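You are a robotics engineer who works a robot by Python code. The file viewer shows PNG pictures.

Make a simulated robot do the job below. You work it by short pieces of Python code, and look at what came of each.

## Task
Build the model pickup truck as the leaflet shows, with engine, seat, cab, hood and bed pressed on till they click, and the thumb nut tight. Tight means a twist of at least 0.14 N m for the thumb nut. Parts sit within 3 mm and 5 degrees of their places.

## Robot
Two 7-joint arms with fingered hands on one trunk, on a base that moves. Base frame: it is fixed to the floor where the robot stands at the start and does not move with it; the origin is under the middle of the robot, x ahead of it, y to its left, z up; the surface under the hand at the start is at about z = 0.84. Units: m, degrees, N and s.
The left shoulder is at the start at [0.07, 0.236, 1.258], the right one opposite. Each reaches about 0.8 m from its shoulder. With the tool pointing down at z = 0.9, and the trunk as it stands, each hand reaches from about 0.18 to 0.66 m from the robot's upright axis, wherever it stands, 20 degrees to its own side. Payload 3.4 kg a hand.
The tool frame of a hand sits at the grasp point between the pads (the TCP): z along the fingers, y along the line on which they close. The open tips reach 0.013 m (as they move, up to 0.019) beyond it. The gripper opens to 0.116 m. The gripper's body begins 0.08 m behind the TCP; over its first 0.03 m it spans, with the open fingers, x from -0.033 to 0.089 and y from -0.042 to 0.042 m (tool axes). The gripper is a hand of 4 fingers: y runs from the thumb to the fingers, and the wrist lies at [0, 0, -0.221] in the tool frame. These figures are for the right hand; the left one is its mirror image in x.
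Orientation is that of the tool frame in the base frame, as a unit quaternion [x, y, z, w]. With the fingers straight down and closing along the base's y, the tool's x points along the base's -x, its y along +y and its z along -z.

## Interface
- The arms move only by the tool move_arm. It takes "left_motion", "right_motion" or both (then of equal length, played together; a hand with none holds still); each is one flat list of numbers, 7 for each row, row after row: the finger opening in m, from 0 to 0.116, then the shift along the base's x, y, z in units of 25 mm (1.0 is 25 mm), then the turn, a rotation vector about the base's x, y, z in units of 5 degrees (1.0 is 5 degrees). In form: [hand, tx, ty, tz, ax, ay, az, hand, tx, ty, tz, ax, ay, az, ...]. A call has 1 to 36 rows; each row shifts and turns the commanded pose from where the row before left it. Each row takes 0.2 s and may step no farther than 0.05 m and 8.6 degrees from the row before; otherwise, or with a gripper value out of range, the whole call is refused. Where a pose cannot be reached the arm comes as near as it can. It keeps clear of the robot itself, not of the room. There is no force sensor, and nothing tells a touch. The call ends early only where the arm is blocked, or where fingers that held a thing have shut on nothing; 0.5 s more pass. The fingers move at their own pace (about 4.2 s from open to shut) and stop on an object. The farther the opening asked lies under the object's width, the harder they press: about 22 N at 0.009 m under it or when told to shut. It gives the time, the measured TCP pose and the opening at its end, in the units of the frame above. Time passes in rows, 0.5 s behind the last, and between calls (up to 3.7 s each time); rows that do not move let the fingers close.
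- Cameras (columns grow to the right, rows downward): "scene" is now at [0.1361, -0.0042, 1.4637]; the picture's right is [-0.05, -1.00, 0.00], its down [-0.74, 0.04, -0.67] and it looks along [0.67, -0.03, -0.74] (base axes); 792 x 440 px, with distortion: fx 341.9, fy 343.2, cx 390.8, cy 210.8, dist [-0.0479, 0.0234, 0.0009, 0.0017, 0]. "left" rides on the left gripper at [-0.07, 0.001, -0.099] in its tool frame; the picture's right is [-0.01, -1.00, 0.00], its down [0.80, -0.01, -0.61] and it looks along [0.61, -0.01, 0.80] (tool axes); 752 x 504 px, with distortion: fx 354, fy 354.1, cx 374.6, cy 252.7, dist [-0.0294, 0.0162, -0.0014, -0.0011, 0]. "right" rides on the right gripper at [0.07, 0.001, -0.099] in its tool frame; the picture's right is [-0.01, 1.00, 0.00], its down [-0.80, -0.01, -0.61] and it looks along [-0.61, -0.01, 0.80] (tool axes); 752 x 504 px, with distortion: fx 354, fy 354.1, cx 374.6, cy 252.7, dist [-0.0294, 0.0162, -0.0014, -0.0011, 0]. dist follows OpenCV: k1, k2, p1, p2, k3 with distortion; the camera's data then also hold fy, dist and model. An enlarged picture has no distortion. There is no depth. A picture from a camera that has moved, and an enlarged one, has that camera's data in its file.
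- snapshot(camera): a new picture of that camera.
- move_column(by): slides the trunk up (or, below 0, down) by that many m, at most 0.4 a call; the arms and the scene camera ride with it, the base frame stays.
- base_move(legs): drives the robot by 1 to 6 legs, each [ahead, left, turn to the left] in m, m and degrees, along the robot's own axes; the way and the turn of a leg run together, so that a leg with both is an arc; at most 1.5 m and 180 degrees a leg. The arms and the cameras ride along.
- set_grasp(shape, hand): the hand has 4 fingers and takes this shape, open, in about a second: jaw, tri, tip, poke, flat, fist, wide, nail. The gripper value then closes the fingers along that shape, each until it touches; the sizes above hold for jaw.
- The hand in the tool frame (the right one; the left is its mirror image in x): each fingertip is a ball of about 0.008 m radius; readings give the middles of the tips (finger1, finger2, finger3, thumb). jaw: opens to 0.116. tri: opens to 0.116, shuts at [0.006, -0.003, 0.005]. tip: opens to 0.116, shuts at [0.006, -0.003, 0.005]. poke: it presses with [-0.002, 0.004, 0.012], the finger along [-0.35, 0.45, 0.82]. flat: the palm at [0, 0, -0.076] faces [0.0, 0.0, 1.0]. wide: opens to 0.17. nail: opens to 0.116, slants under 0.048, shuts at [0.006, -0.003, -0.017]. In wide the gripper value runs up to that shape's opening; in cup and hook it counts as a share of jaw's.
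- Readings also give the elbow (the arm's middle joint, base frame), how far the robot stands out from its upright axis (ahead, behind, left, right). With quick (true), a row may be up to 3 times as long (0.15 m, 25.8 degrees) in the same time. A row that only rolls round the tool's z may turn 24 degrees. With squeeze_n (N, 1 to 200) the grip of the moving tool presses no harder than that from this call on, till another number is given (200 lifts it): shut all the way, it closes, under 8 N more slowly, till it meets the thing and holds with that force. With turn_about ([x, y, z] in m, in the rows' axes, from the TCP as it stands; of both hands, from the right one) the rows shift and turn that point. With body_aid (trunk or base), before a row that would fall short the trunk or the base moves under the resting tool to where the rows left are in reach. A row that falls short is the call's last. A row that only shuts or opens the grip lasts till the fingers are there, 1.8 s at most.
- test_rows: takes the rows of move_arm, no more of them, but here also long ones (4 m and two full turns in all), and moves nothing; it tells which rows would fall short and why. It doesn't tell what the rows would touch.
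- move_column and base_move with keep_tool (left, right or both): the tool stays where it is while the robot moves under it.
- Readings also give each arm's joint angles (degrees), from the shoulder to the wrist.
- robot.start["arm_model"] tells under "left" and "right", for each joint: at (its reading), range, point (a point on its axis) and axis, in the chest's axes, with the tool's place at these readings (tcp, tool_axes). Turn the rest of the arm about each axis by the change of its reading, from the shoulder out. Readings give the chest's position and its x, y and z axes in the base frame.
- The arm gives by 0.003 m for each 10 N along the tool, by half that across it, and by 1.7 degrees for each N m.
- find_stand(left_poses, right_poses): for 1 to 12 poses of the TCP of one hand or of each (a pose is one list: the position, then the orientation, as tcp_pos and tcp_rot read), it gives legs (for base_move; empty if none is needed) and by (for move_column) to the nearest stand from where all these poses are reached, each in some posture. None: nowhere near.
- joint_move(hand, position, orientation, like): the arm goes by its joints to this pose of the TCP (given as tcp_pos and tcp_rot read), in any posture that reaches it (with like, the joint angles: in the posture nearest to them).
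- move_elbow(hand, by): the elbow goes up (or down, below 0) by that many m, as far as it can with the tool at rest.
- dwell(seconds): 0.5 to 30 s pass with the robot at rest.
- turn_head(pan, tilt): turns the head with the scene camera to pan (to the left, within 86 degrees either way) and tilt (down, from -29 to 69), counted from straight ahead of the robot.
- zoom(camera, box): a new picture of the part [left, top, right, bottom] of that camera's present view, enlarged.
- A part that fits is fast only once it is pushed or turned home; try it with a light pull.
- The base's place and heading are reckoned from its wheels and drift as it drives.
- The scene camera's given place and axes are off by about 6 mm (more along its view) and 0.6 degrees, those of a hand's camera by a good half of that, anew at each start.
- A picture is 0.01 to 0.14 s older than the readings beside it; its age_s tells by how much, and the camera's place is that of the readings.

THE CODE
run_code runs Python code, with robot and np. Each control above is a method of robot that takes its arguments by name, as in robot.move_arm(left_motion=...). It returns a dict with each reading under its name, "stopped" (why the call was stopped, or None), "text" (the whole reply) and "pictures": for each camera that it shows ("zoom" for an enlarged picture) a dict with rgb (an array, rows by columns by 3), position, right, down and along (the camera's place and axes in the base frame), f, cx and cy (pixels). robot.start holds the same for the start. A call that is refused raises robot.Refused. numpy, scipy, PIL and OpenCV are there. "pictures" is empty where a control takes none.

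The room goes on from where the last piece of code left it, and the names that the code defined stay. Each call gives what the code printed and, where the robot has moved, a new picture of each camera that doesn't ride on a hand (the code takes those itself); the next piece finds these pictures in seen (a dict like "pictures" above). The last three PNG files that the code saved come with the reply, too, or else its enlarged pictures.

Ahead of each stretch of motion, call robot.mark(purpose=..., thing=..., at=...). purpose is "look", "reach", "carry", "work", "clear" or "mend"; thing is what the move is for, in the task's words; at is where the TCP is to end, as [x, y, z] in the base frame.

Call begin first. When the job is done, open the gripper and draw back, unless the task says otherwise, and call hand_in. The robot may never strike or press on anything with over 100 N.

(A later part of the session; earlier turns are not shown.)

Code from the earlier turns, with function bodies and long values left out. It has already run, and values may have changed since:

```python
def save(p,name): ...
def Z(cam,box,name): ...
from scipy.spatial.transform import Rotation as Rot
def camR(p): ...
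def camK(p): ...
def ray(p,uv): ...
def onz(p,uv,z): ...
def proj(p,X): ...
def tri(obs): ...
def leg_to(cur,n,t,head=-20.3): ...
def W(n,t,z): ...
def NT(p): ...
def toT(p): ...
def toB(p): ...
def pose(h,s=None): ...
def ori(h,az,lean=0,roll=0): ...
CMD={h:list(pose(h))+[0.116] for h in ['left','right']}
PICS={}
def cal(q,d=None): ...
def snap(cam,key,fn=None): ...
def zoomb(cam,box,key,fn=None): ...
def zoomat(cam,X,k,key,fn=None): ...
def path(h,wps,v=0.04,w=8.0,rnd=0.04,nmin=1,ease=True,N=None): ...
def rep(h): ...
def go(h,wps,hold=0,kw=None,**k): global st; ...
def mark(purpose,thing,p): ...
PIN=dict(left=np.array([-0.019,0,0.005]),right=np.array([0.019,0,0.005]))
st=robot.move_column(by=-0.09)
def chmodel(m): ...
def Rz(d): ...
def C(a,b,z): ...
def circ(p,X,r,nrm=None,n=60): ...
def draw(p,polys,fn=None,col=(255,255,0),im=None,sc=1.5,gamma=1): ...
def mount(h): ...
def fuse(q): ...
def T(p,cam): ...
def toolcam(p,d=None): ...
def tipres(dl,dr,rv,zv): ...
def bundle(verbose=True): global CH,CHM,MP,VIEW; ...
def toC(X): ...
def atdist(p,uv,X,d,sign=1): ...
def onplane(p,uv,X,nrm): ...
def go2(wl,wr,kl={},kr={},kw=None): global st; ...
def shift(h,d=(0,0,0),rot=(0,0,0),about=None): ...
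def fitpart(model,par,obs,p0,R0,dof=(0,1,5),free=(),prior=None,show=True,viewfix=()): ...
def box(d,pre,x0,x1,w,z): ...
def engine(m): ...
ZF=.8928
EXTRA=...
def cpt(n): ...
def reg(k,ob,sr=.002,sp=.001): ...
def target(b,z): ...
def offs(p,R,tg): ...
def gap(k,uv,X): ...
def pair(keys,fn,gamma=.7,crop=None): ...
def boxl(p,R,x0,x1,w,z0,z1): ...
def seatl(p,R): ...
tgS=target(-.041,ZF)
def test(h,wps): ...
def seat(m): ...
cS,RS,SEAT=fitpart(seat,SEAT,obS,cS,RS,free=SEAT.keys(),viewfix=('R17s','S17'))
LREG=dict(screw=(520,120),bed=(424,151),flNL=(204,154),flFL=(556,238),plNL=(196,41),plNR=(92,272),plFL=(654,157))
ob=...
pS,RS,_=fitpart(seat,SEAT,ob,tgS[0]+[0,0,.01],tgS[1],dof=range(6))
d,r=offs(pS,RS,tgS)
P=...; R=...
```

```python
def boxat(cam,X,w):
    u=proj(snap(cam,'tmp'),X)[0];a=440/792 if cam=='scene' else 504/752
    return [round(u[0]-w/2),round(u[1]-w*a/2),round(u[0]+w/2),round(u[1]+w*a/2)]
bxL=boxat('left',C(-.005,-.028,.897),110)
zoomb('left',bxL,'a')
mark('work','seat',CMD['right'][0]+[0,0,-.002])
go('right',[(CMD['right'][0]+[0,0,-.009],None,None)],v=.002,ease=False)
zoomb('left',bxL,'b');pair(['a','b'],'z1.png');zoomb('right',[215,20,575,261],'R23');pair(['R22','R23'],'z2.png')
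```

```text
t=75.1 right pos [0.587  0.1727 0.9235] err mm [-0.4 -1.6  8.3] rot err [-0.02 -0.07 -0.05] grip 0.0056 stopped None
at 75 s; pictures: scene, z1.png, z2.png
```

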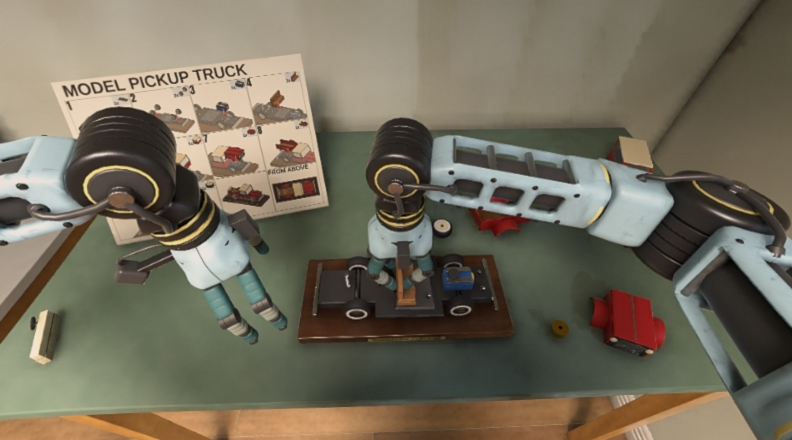

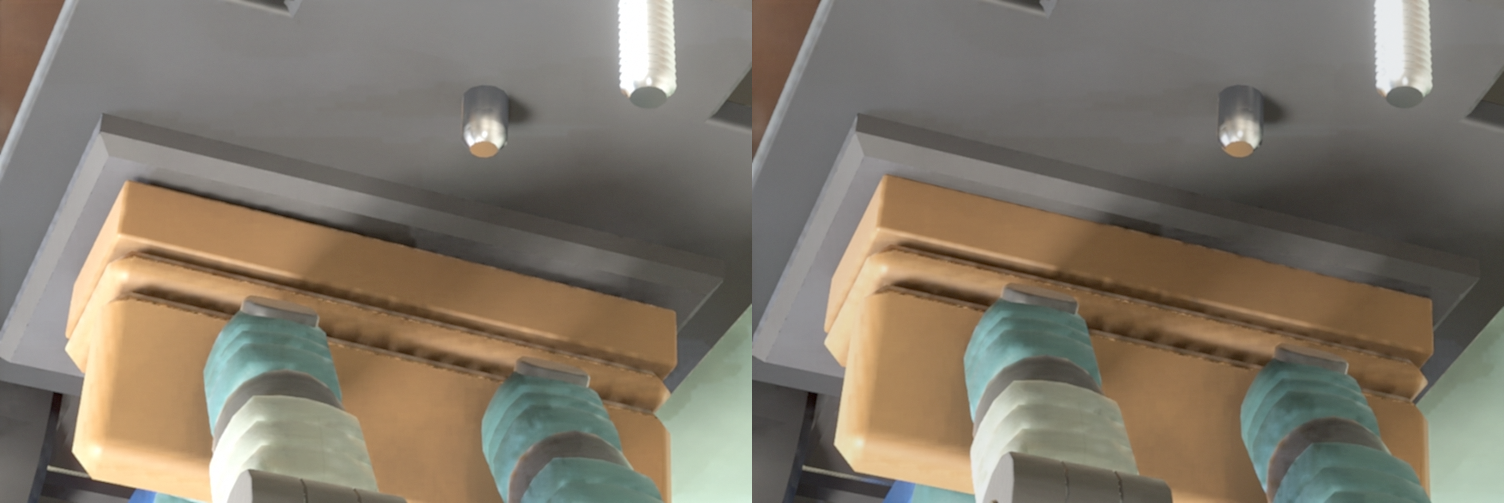

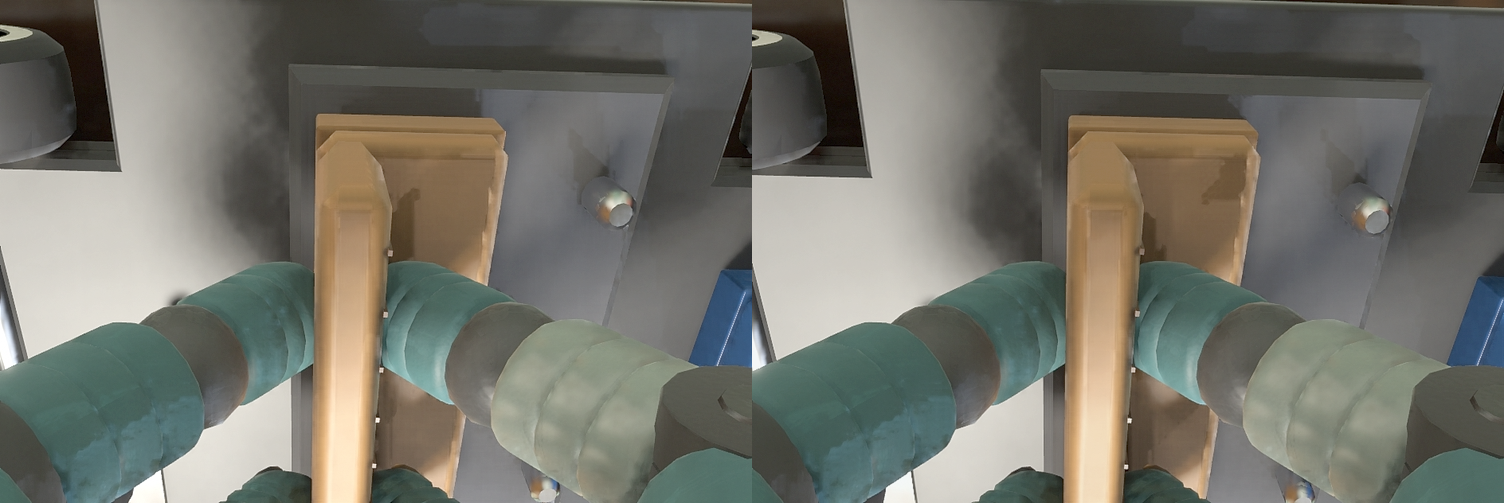

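```python
go('right',[(CMD['right'][0]+[0,0,.0115],None,None)],v=.002,ease=False,kw=dict(squeeze_n=3))
print(st['right_fingertips'])
zoomb('left',bxL,'c');pair(['b','c'],'z1.png');zoomb('right',[215,20,575,261],'R24');pair(['R23','R24'],'z2.png')
zoomb('scene',[0,295,132,368],'S24d','z3.png')
```

```text
t=76.9 right pos [0.5856 0.1727 0.9263] err mm [-1.8 -1.6 -0.4] rot err [-0.26 -0.   -0.05] grip 0.0052 stopped None
[[0.0191, 0.0115, 0.0044], [-0.019, 0.0101, 0.004], [-0.0195, -0.0121, 0.0053], [0.0191, -0.0103, 0.0052]]
at 77 s; pictures: scene, z1.png, z2.png, z3.png
```

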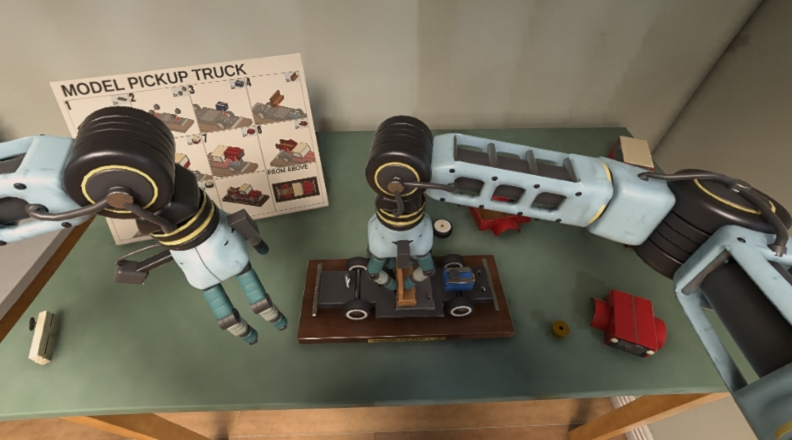

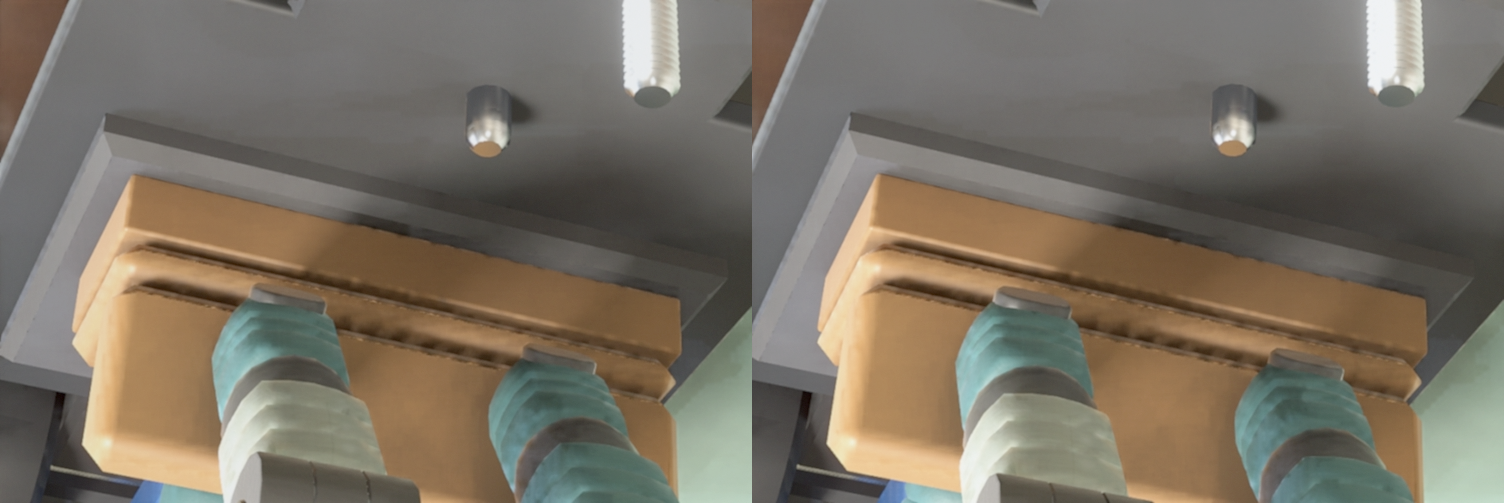

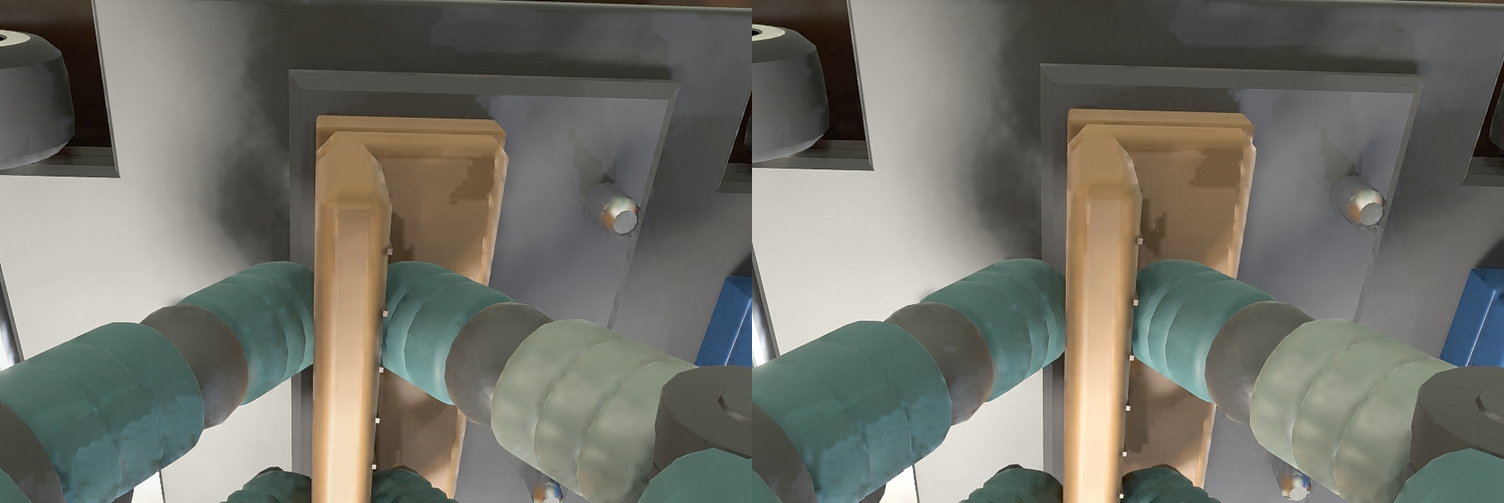

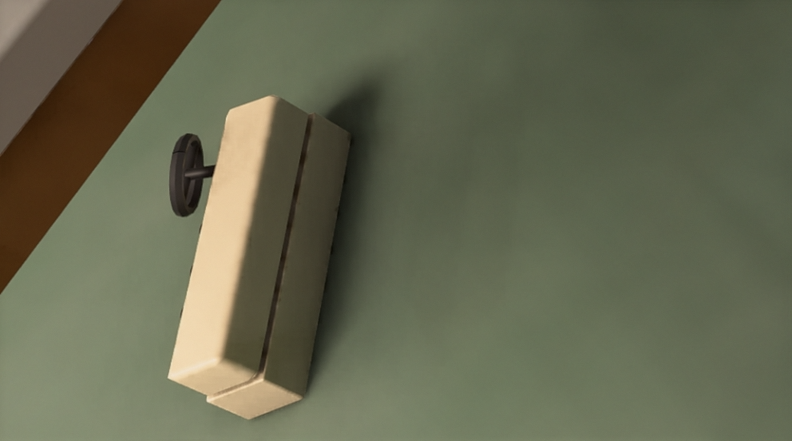

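```python
def dash(m):
    d={};box(d,'b',-m['L'],m['L'],m['W'],0);box(d,'t',-m['L'],m['L'],m['W'],m['h']);return d
DASH=dict(L=.0058,W=.0392,h=.013)
obD={'S24d':dict(brr=(249,419),bfr=(303,398),bfl=(351,136),trr=(207,400),tfr=(262,376),tfl=(313,114)),'L10b':dict(brr=(503,53),trr=(531,92)),'l_de':dict(bfr=(300,339),tfr=(262,361))}
cD,RD,DASH=fitpart(dash,DASH,obD,np.array([.53,.735,.8405]),Rz(-65.4),free=DASH.keys(),viewfix=('S24d','l_de'))
yD=Rot.from_matrix(RD).as_euler('ZYX',degrees=True)[0]
Rg=ori('left',yD+180,20);pg=cD+[0,0,.023]-Rg@PIN['left']
test('left',[(pg+[0,0,.04],Rg,.096),(pg,None,None)])
pw=np.array([0.52,-0.06,0.985])
mark('clear','seat',pw)
go('right',[(None,None,0.018)],kw=dict(squeeze_n=200))
mark('reach','dashboard',pg)
go2([(pg+[0,-.02,.085],Rg,.096),(pg+[0,0,.03],None,None)],[(CMD['right'][0]+[0,0,.06],None,0.03),(pw,ori('right',250,10),0.116)],kl=dict(v=.04,rnd=.03),kr=dict(v=.025,rnd=.025))
snap('left','L25','z1.png');zoomb('left',[190,0,570,255],'L25z','z2.png');snap('right','R25','z3.png')
```

```text
pos [0.5317 0.7332 0.8405] ypr [-65.38   0.     0.  ] {'L': 5.7, 'W': 39.3, 'h': 13.9} sd [0.2 0.2 3.5 0.1 0.2 0.2 0.3 0.6 0.6 0.4 0.6 0.6]
   S24d rms 0.84 max tfr 2.5
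   L10b rms 0.52 max trr 0.7
   l_de rms 1.08 max tfr 1.5
every row is in reach
left fingertips at the last pose, as now bent (base frame): [[0.695, 0.5, 0.865], [0.697, 0.465, 0.878], [0.813, 0.474, 0.879], [0.81, 0.51, 0.866]]
t=77.9 right pos [0.5852 0.1724 0.9277] err mm [-2.2 -1.9  1. ] rot err [-0.15  0.02 -0.16] grip 0.0175 stopped None
t=82.7 left pos [0.5389 0.7203 0.9067] err mm [0.5 1.8 2. ] rot err [-0.22  0.01 -0.06] grip 0.0961 stopped None
t=82.7 right pos [ 0.5189 -0.0614  0.9851] err mm [-1.1 -1.4  0.1] rot err [-0.14 -0.13  0.02] grip 0.1154 stopped None
at 83 s; pictures: scene, z1.png, z2.png, z3.png
```

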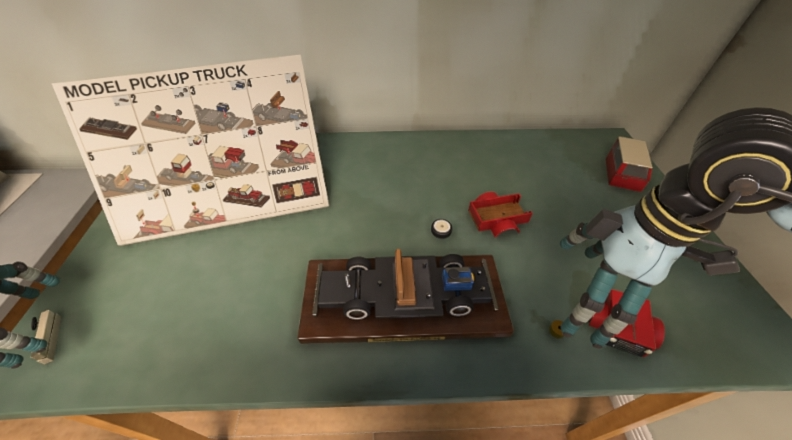

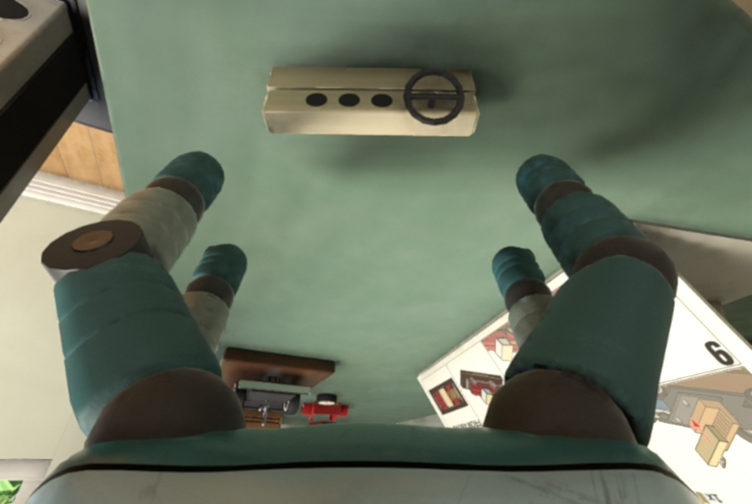

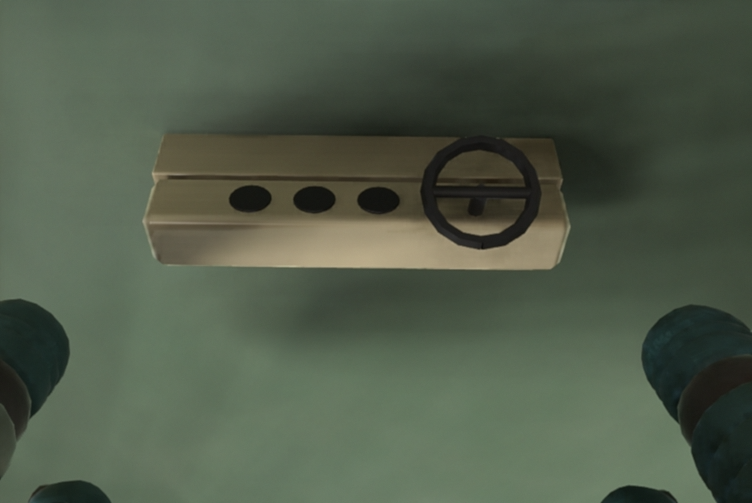

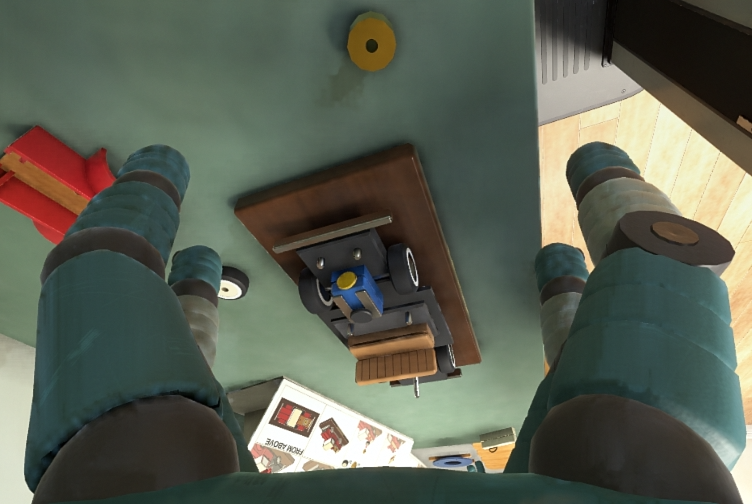

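```python
def dash(m):
    d={};box(d,'b',-m['L'],m['L'],m['W'],0);box(d,'t',-m['L'],m['L'],m['W'],m['h'])
    for i in range(3): d[f'g{i}']=np.array([-m['L']-.0007,m['g0']+i*m['dg'],m['gz']])
    return d
DASH.update(g0=-.02,dg=.012,gz=.022)
obD['L25z']=dict(brr=(163,134),brl=(553,139),trr=(153,173),trl=(561,179),g0=(250,198.5),g1=(314,199.5),g2=(378,200.5))
cD,RD,DASH=fitpart(dash,DASH,obD,cD,RD,free=DASH.keys(),viewfix=('S24d','l_de','L10b'))
p=PICS['L25'];pin=p['tp']+p['tR']@PIN['left'];print(RD.T@(pin-cD))
yD=Rot.from_matrix(RD).as_euler('ZYX',degrees=True)[0];r=Rot.from_matrix(ori('left',yD+180,20)@p['tR'].T).as_rotvec(degrees=True);print(r)
print('top',RD.T@(onplane(PICS['L25z'],(360,268),cD+RD@[.005,0,0],RD[:,0])-cD))
pg,Rg=shift('left',cD+[0,0,.022]-pin,r,pin)
go('left',[(pg,Rg,.090)],v=.012)
p=zoomb('left',[170,20,570,288],'L26','z1.png');zoomb('scene',[0,295,132,368],'S26','z2.png')
print(RD.T@(p['tp']+p['tR']@PIN['left']-cD))
```

```text
pos [0.5326 0.7344 0.8405] ypr [-65.45   0.     0.  ] {'L': 5.7, 'W': 39.5, 'h': 13.8, 'g0': -19.9, 'dg': 11.9, 'gz': 22.2} sd [0.1 0.2 2.3 0.1 0.1 0.2 0.2 0.2 0.3 0.3 0.6 0.5 0.4 0.6 0.6 0.3 0.4 0.8]
   S24d rms 0.98 max tfr 3.0
   L10b rms 0.39 max trr 0.6
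   l_de rms 1.13 max bfr 1.6
   L25z rms 0.66 max brl 1.6
[-0.0006  0.0001  0.0543]
[ 0.1919 -0.025   0.0491]
top [0.005  0.0006 0.0272]
t=84.2 left pos [0.5389 0.7189 0.873 ] err mm [0.3 0.9 0.7] rot err [-0.48  0.18 -0.14] grip 0.0907 stopped None
[ 0.001  -0.0008  0.0215]
at 84 s; pictures: scene, z1.png, z2.png
```

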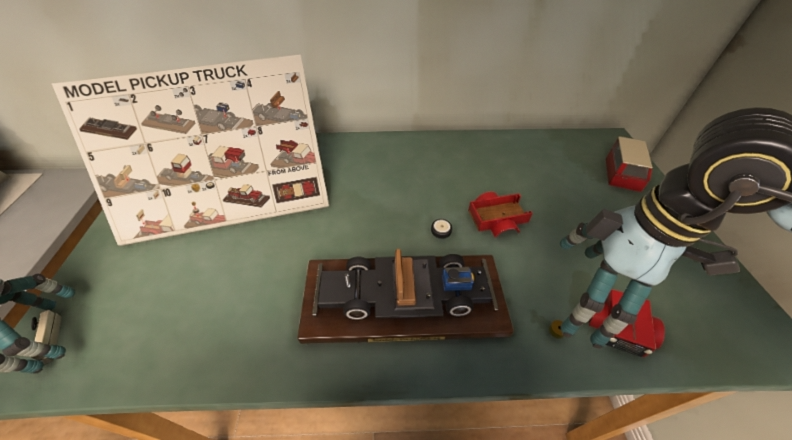

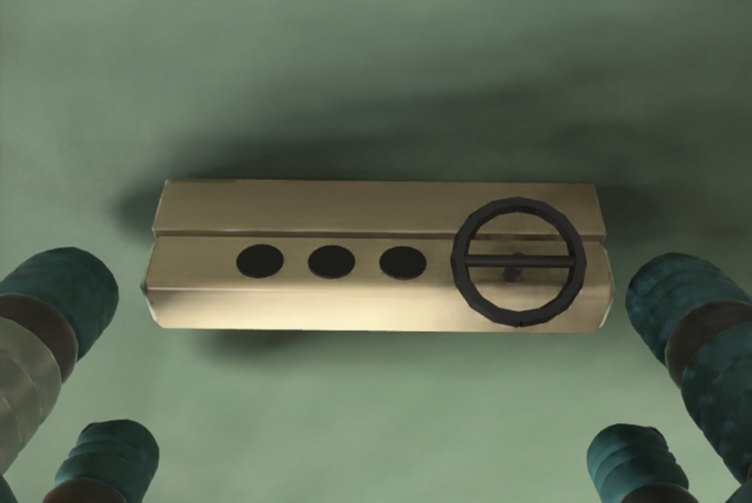

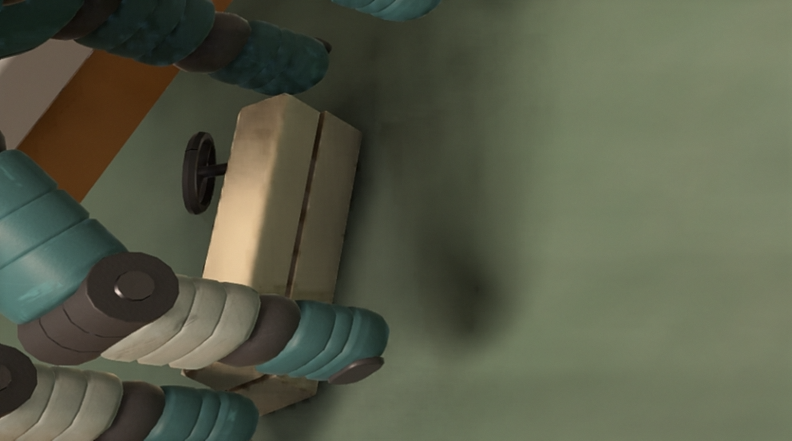

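```python
o={'L26':dict(brr=(166,179),brl=(595,184),trr=(154,228),trl=(605,235),g0=(259.5,260.5),g1=(331.5,261.5),g2=(402.5,263))}
c2,R2,_=fitpart(dash,DASH,o,cD,RD);e=R2.T@(p['tp']+p['tR']@PIN['left']-c2);print(e)
if abs(e[0])<.0022:
    go('left',[(CMD['left'][0]-R2@[e[0]*.7,e[1]*.7,.001],None,0.071)],hold=3,kw=dict(squeeze_n=12))
    print(st['left_fingertips'])
    zoomb('left',[170,20,570,288],'L27','z1.png')
```

```text
pos [0.5322 0.7349 0.8405] ypr [-65.59   0.     0.  ] {} sd [0.1 0.1 3.2]
   L26 rms 0.83 max trr 1.6
[ 0.0016 -0.0007  0.0215]
t=85.6 left pos [0.5387 0.7212 0.8729] err mm [0.1 2.  1.6] rot err [-0.42  0.03 -0.11] grip 0.0623 stopped None
[[-0.0186, 0.0466, 0.005], [0.0186, 0.0275, 0.0038], [0.0192, -0.0279, 0.0041], [-0.0197, -0.0441, 0.0038]]
at 86 s; pictures: scene, z1.png
```

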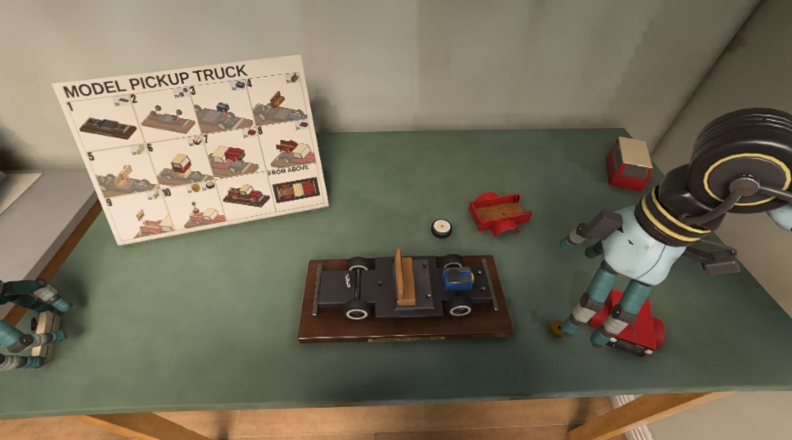

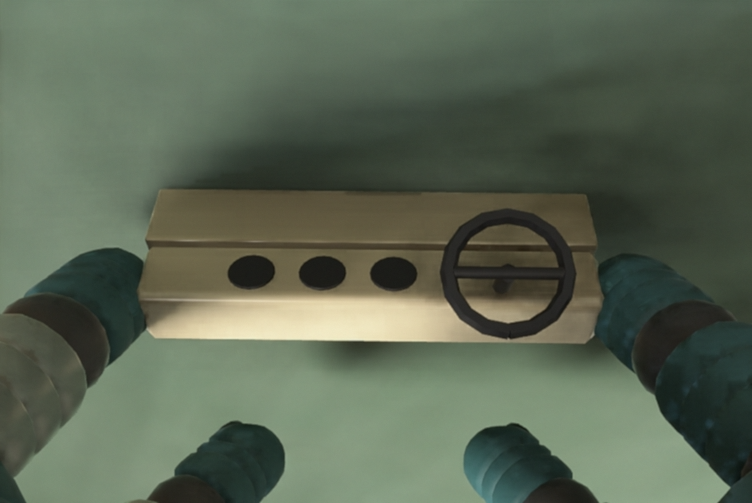

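```python
tgD=target(-.0756,ZF);Rp=ori('left',90+CH[2],20);pp=tgD[0]+[.0015,-.0012,.020]-Rp@PIN['left']
mark('carry','dashboard',pp)
go('left',[(pg+[0,-0.005,0.125],None,None),(pp+[0,0,0.075],Rp,None),(pp+[0,0,0.016],None,None)],v=0.04,rnd=0.025)
zoomb('left',[170,20,570,288],'L28','z1.png');zoomat('scene',C(0,-.085,.9),5,'S28','z2.png');zoomat('right',C(0,-.09,.905),3,'R28','z3.png')
```

```text
t=91.3 left pos [0.5891 0.1124 0.9415] err mm [-0.3  0.6  1.5] rot err [-0.1  -0.01  0.31] grip 0.0706 stopped None
at 91 s; pictures: scene, z1.png, z2.png, z3.png
```

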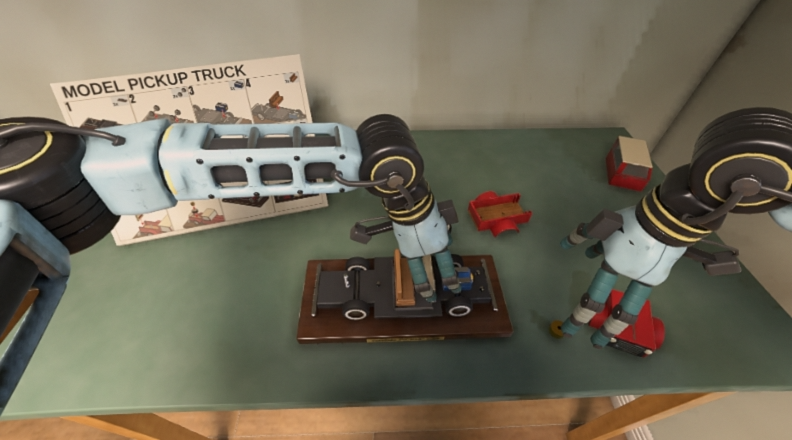

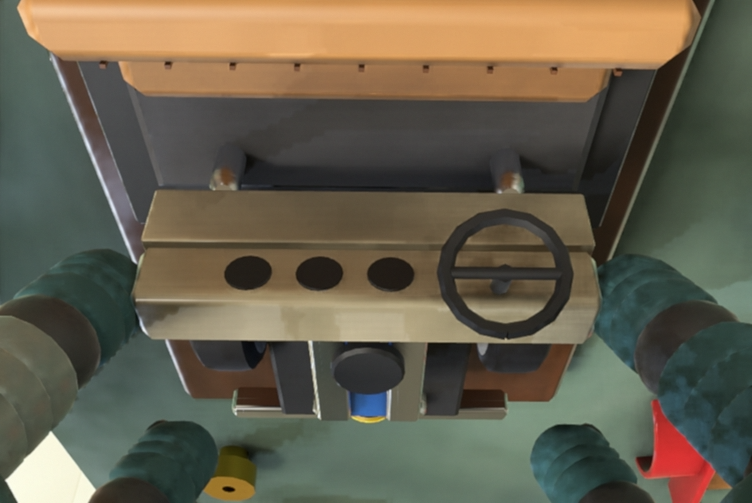

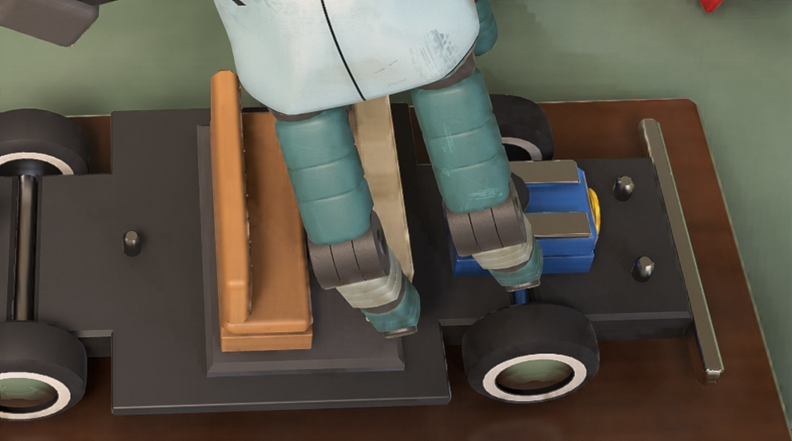

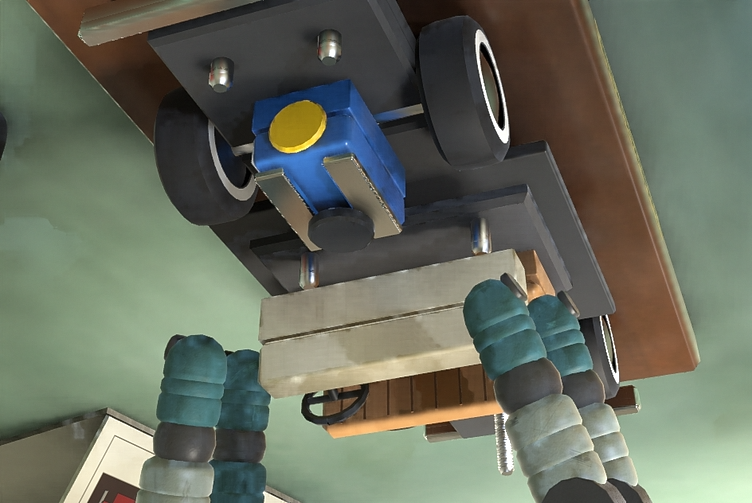

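```python
EXTRA.update(dashNb=(-.0274,-.0724,ZF),dashFb=(.0274,-.0724,ZF))
reg('L28',dict(dashNb=(232,143),dashFb=(505,147)))
RREG=dict(hoodN=(331,61),hoodF=(221,87),flNR=(525,198),plNR=(546,146));reg('R28',RREG)
reg('S28',dict(bed=(132,236),hoodF=(626,181),hoodN=(646,262),flNL=(214,363),flNR=(396,358),plNL=(113,407),plNR=(449,397)))
ob={'L28':dict(brr=(156,189),brl=(584,194),trr=(143,240),trl=(594,246),g0=(248,272),g1=(319.5,273),g2=(390.5,274)),'R28':dict(bfr=(513,249),bfl=(261,298),tfl=(260,340))}
pD,RD,_=fitpart(dash,DASH,ob,tgD[0]+[0,0,.016],tgD[1],dof=range(6));d,r=offs(pD,RD,tgD)
for i,k in enumerate(['L28','S28','R28']):
    draw(PICS[k],boxl(pD,RD,-.0057,.0057,.0395,0,.028)+[[cpt('dashN')],[cpt('dashF')]],f'z{i+1}.png',gamma=.7)
```

```text
L28 reg [-0.4 -0.1 -0.2 -0.3  0.6  0.6] rms 0.19 dashFb 0.2
R28 reg [-1.3 -0.3  1.9 -0.7 -0.1 -0.9] rms 1.34 hoodN 2.3
S28 reg [ 0.2 -0.1 -0.5 -0.1 -0.2 -0.7] rms 0.5 flNR 1.0
pos [0.5885 0.1281 0.9093] ypr [-89.87  -0.27   0.39] {} sd [ 0.1  0.2  0.2 10.2  3.7  3.7]
   L28 rms 0.74 max brr 1.4
   R28 rms 1.85 max bfl 3.8
to go mm [ -0.57   1.04 -16.53] deg [ 0.27  0.39 -0.23]
at 91 s; pictures: z1.png, z2.png, z3.png
```

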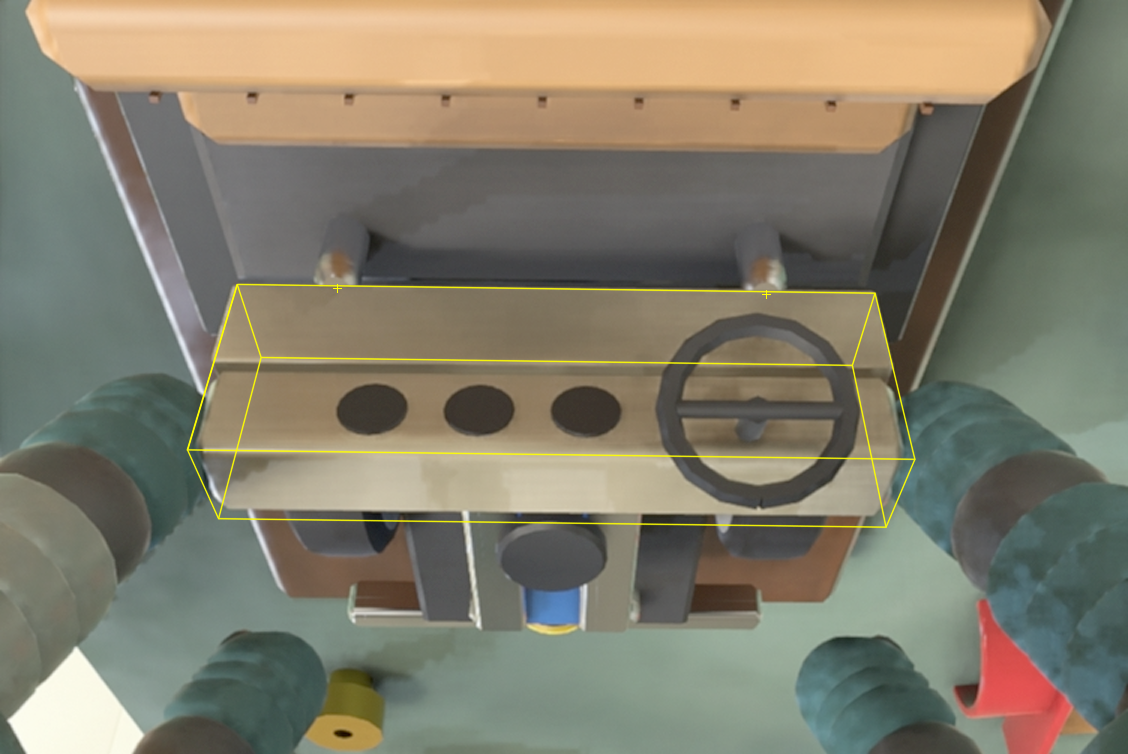

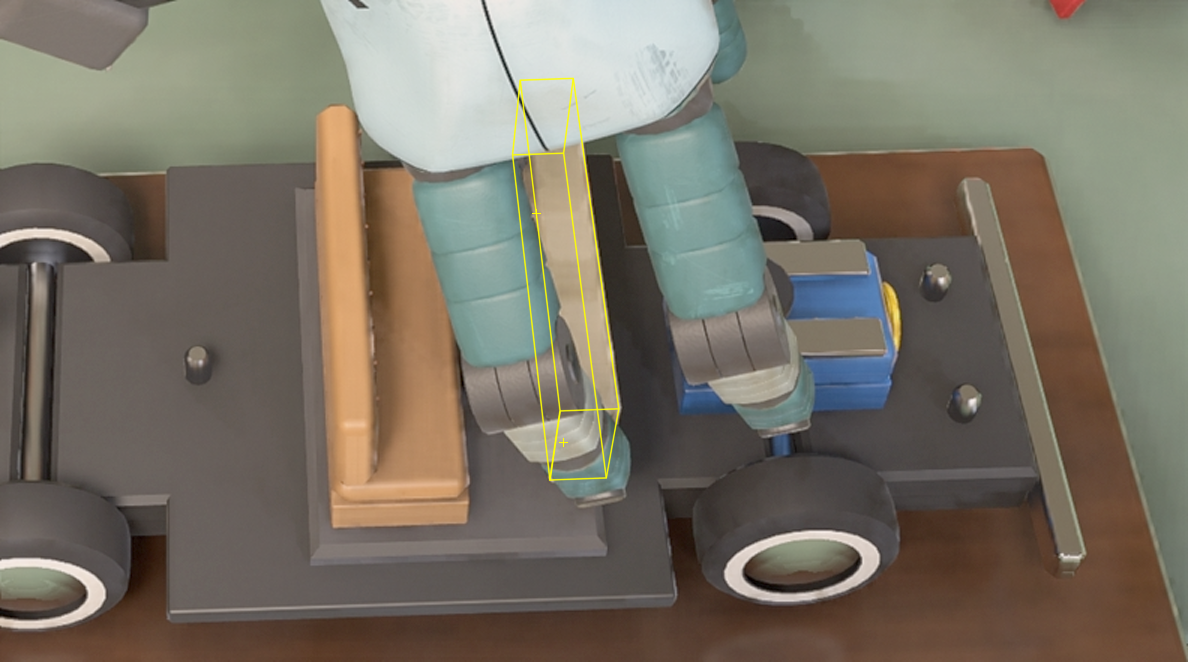

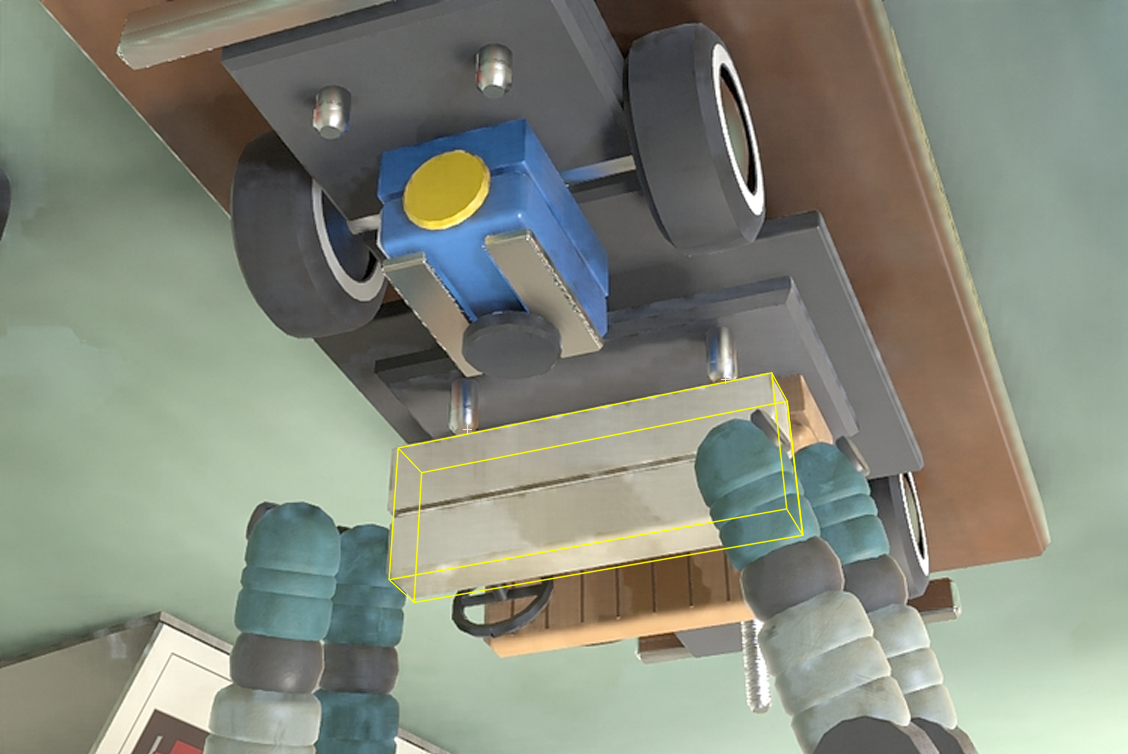

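```python
P,R=shift('left',[-.0008,.001,-.002],r*.6,pD)
go('left',[(P,R,None),(P+[0,0,-.0085],None,None)],v=.002,rnd=.001,ease=False)
zoomb('left',[170,20,570,288],'L29');zoomat('right',C(0,-.09,.905),3,'R29');pair(['L28','L29'],'z1.png');pair(['R28','R29'],'z2.png')
```

```text
t=92.9 left pos [0.5883 0.1144 0.932 ] err mm [-0.4  1.7  2.6] rot err [-0.2  -0.24 -0.13] grip 0.0706 stopped None
at 93 s; pictures: scene, z1.png, z2.png
```

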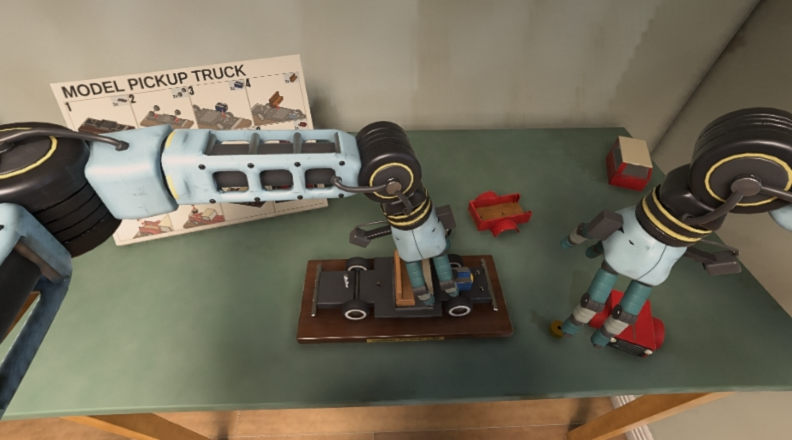

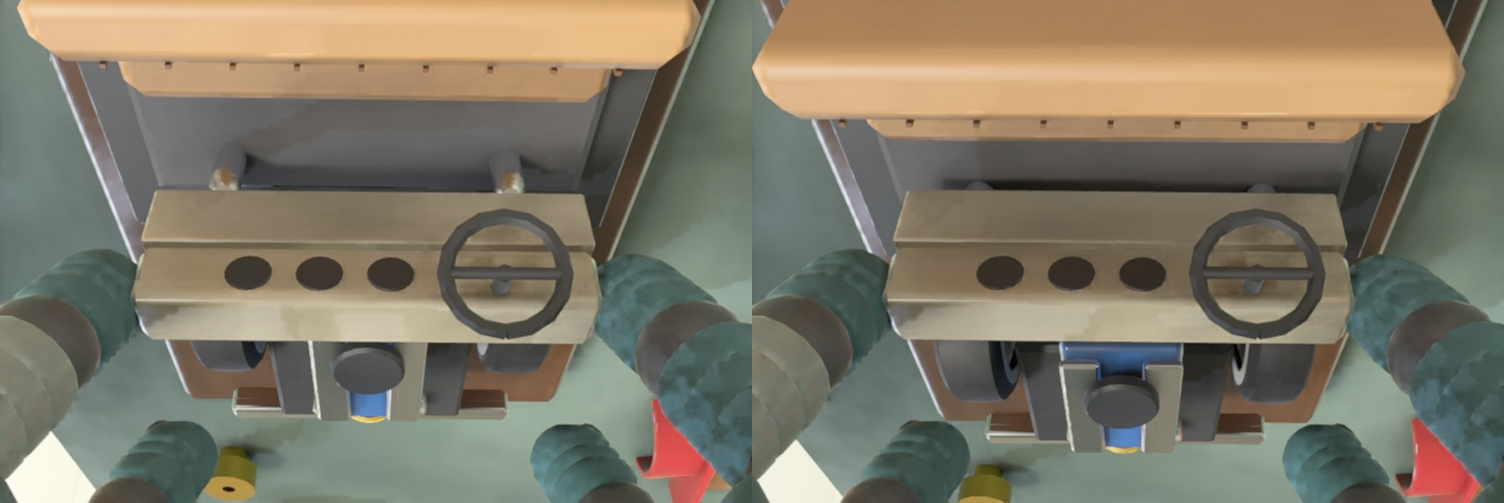

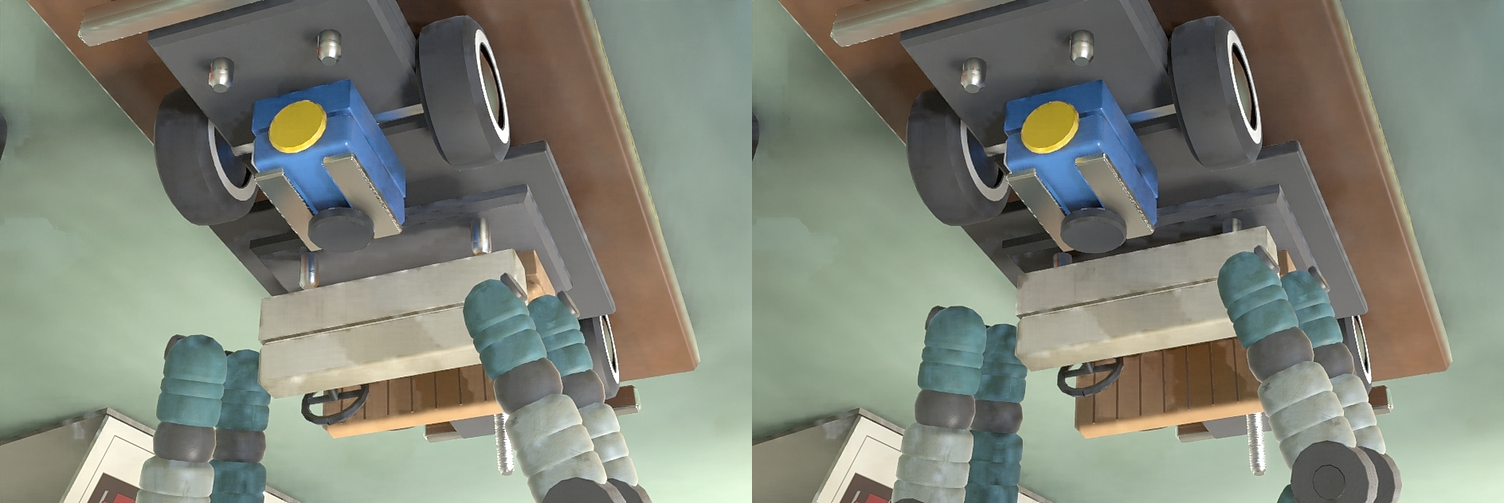

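```python
reg('R29',RREG);Xc=tgD[0]+tgD[1]@dash(DASH)['bfr'];gap('R29',(513,226),Xc)
go('left',[(CMD['left'][0]+[0,-.0003,-.009],None,None)],v=.002,ease=False)
zoomb('left',[170,20,570,288],'L30');zoomat('right',C(0,-.09,.905),3,'R30');pair(['L30','R30'],'z1.png')
```

```text
R29 reg [-1.4 -0.2  1.9 -0.6  0.  -0.8] rms 1.32 hoodN 2.3
R29 height mm 8.41 side px -1.7 seated at [512.2 202. ] px/mm [0.29 2.83]
t=94.3 left pos [0.5875 0.1135 0.9229] err mm [-1.2  1.1  2.5] rot err [-0.2  -0.24 -0.13] grip 0.0703 stopped None
at 94 s; pictures: scene, z1.png
```

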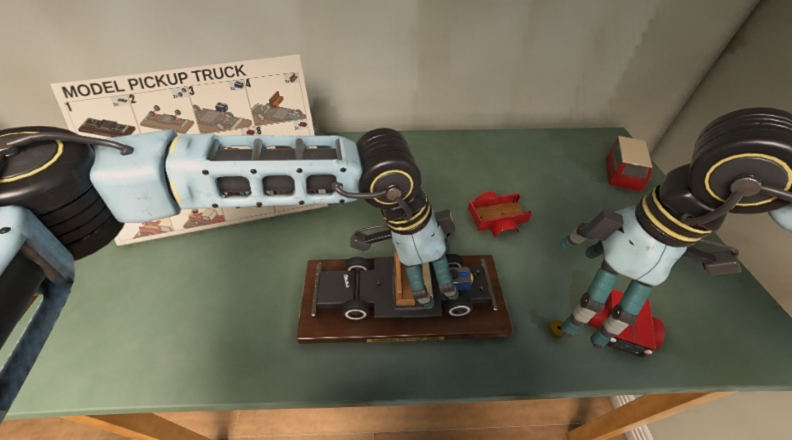

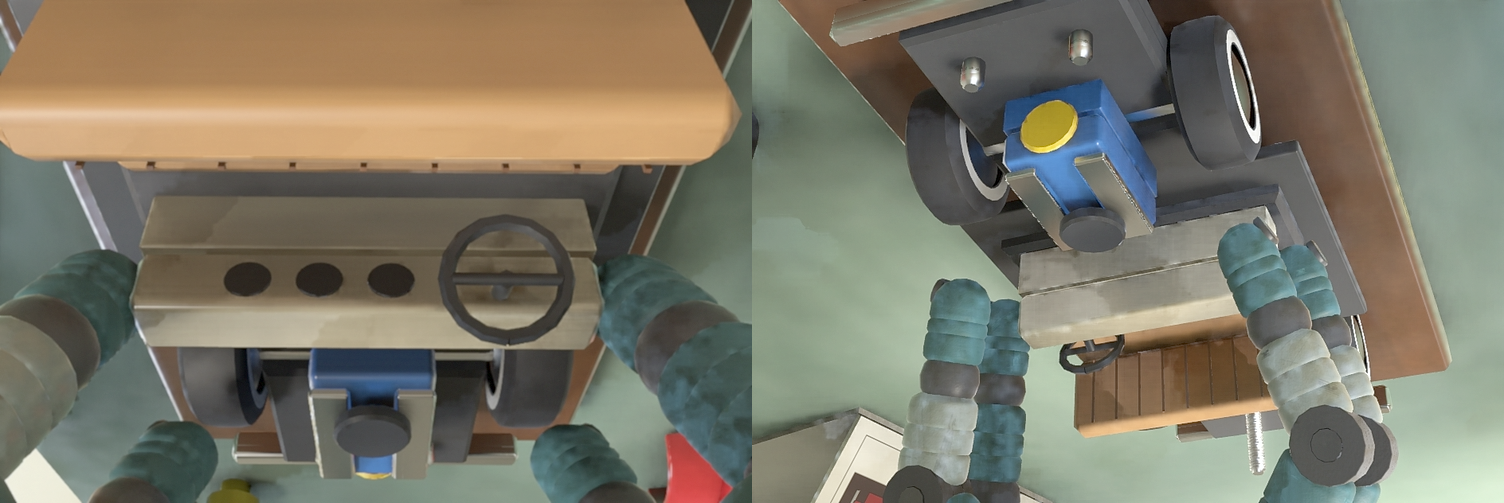

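```python
pw=np.array([0.53,0.385,0.985])
mark('clear','dashboard',pw)
go('left',[(None,None,0.094)],kw=dict(squeeze_n=200))
go('left',[(CMD['left'][0]+[0,0,.07],None,0.10),(pw,ori('left',112,12),0.116)],v=.04,rnd=.03)
zoomat('right',C(0,-.08,.9),5,'R31','z1.png');zoomat('scene',C(0,-.085,.9),6,'S31','z2.png')
def cab(m):
    d={};box(d,'b',-m['L'],m['L'],m['W'],0);box(d,'m',-m['L'],m['L'],m['W'],m['hb']);box(d,'t',-m['L'],m['xf'],m['W'],m['H']);return d
CAB=dict(L=.035,W=.049,hb=.035,xf=.025,H=.07)
obC={'s_cab':dict(brr=(262,356),bfr=(456,396),brl=(243,207),trr=(345,221),tfr=(523,254),trl=(322,72),tfl=(484,98),mrr=(301,289),mfr=(506,329),mrl=(281,143))}
cC,RC,CAB=fitpart(cab,CAB,obC,np.array([.88,-.37,.8405]),Rz(-100),free=CAB.keys())
zoomat('scene',[.7,-.28,.86],6,'S31t','z3.png')
```

```text
t=95.9 left pos [0.5883 0.1143 0.9215] err mm [-0.4  1.9  1.1] rot err [-0.2  -0.24 -0.13] grip 0.0958 stopped None
t=99.3 left pos [0.5298 0.3873 0.9877] err mm [-0.2  2.3  2.7] rot err [-0.12  0.05 -0.08] grip 0.1149 stopped None
pos [ 0.8894 -0.3779  0.8405] ypr [-111.56    0.      0.  ] {'L': 34.7, 'W': 48.9, 'hb': 34.0, 'xf': 23.2, 'H': 67.9} sd [0.4 0.4 3.3 0.2 0.3 0.5 0.4 0.4]
   s_cab rms 1.23 max tfl 3.1
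at 99 s; pictures: scene, z1.png, z2.png, z3.png
```

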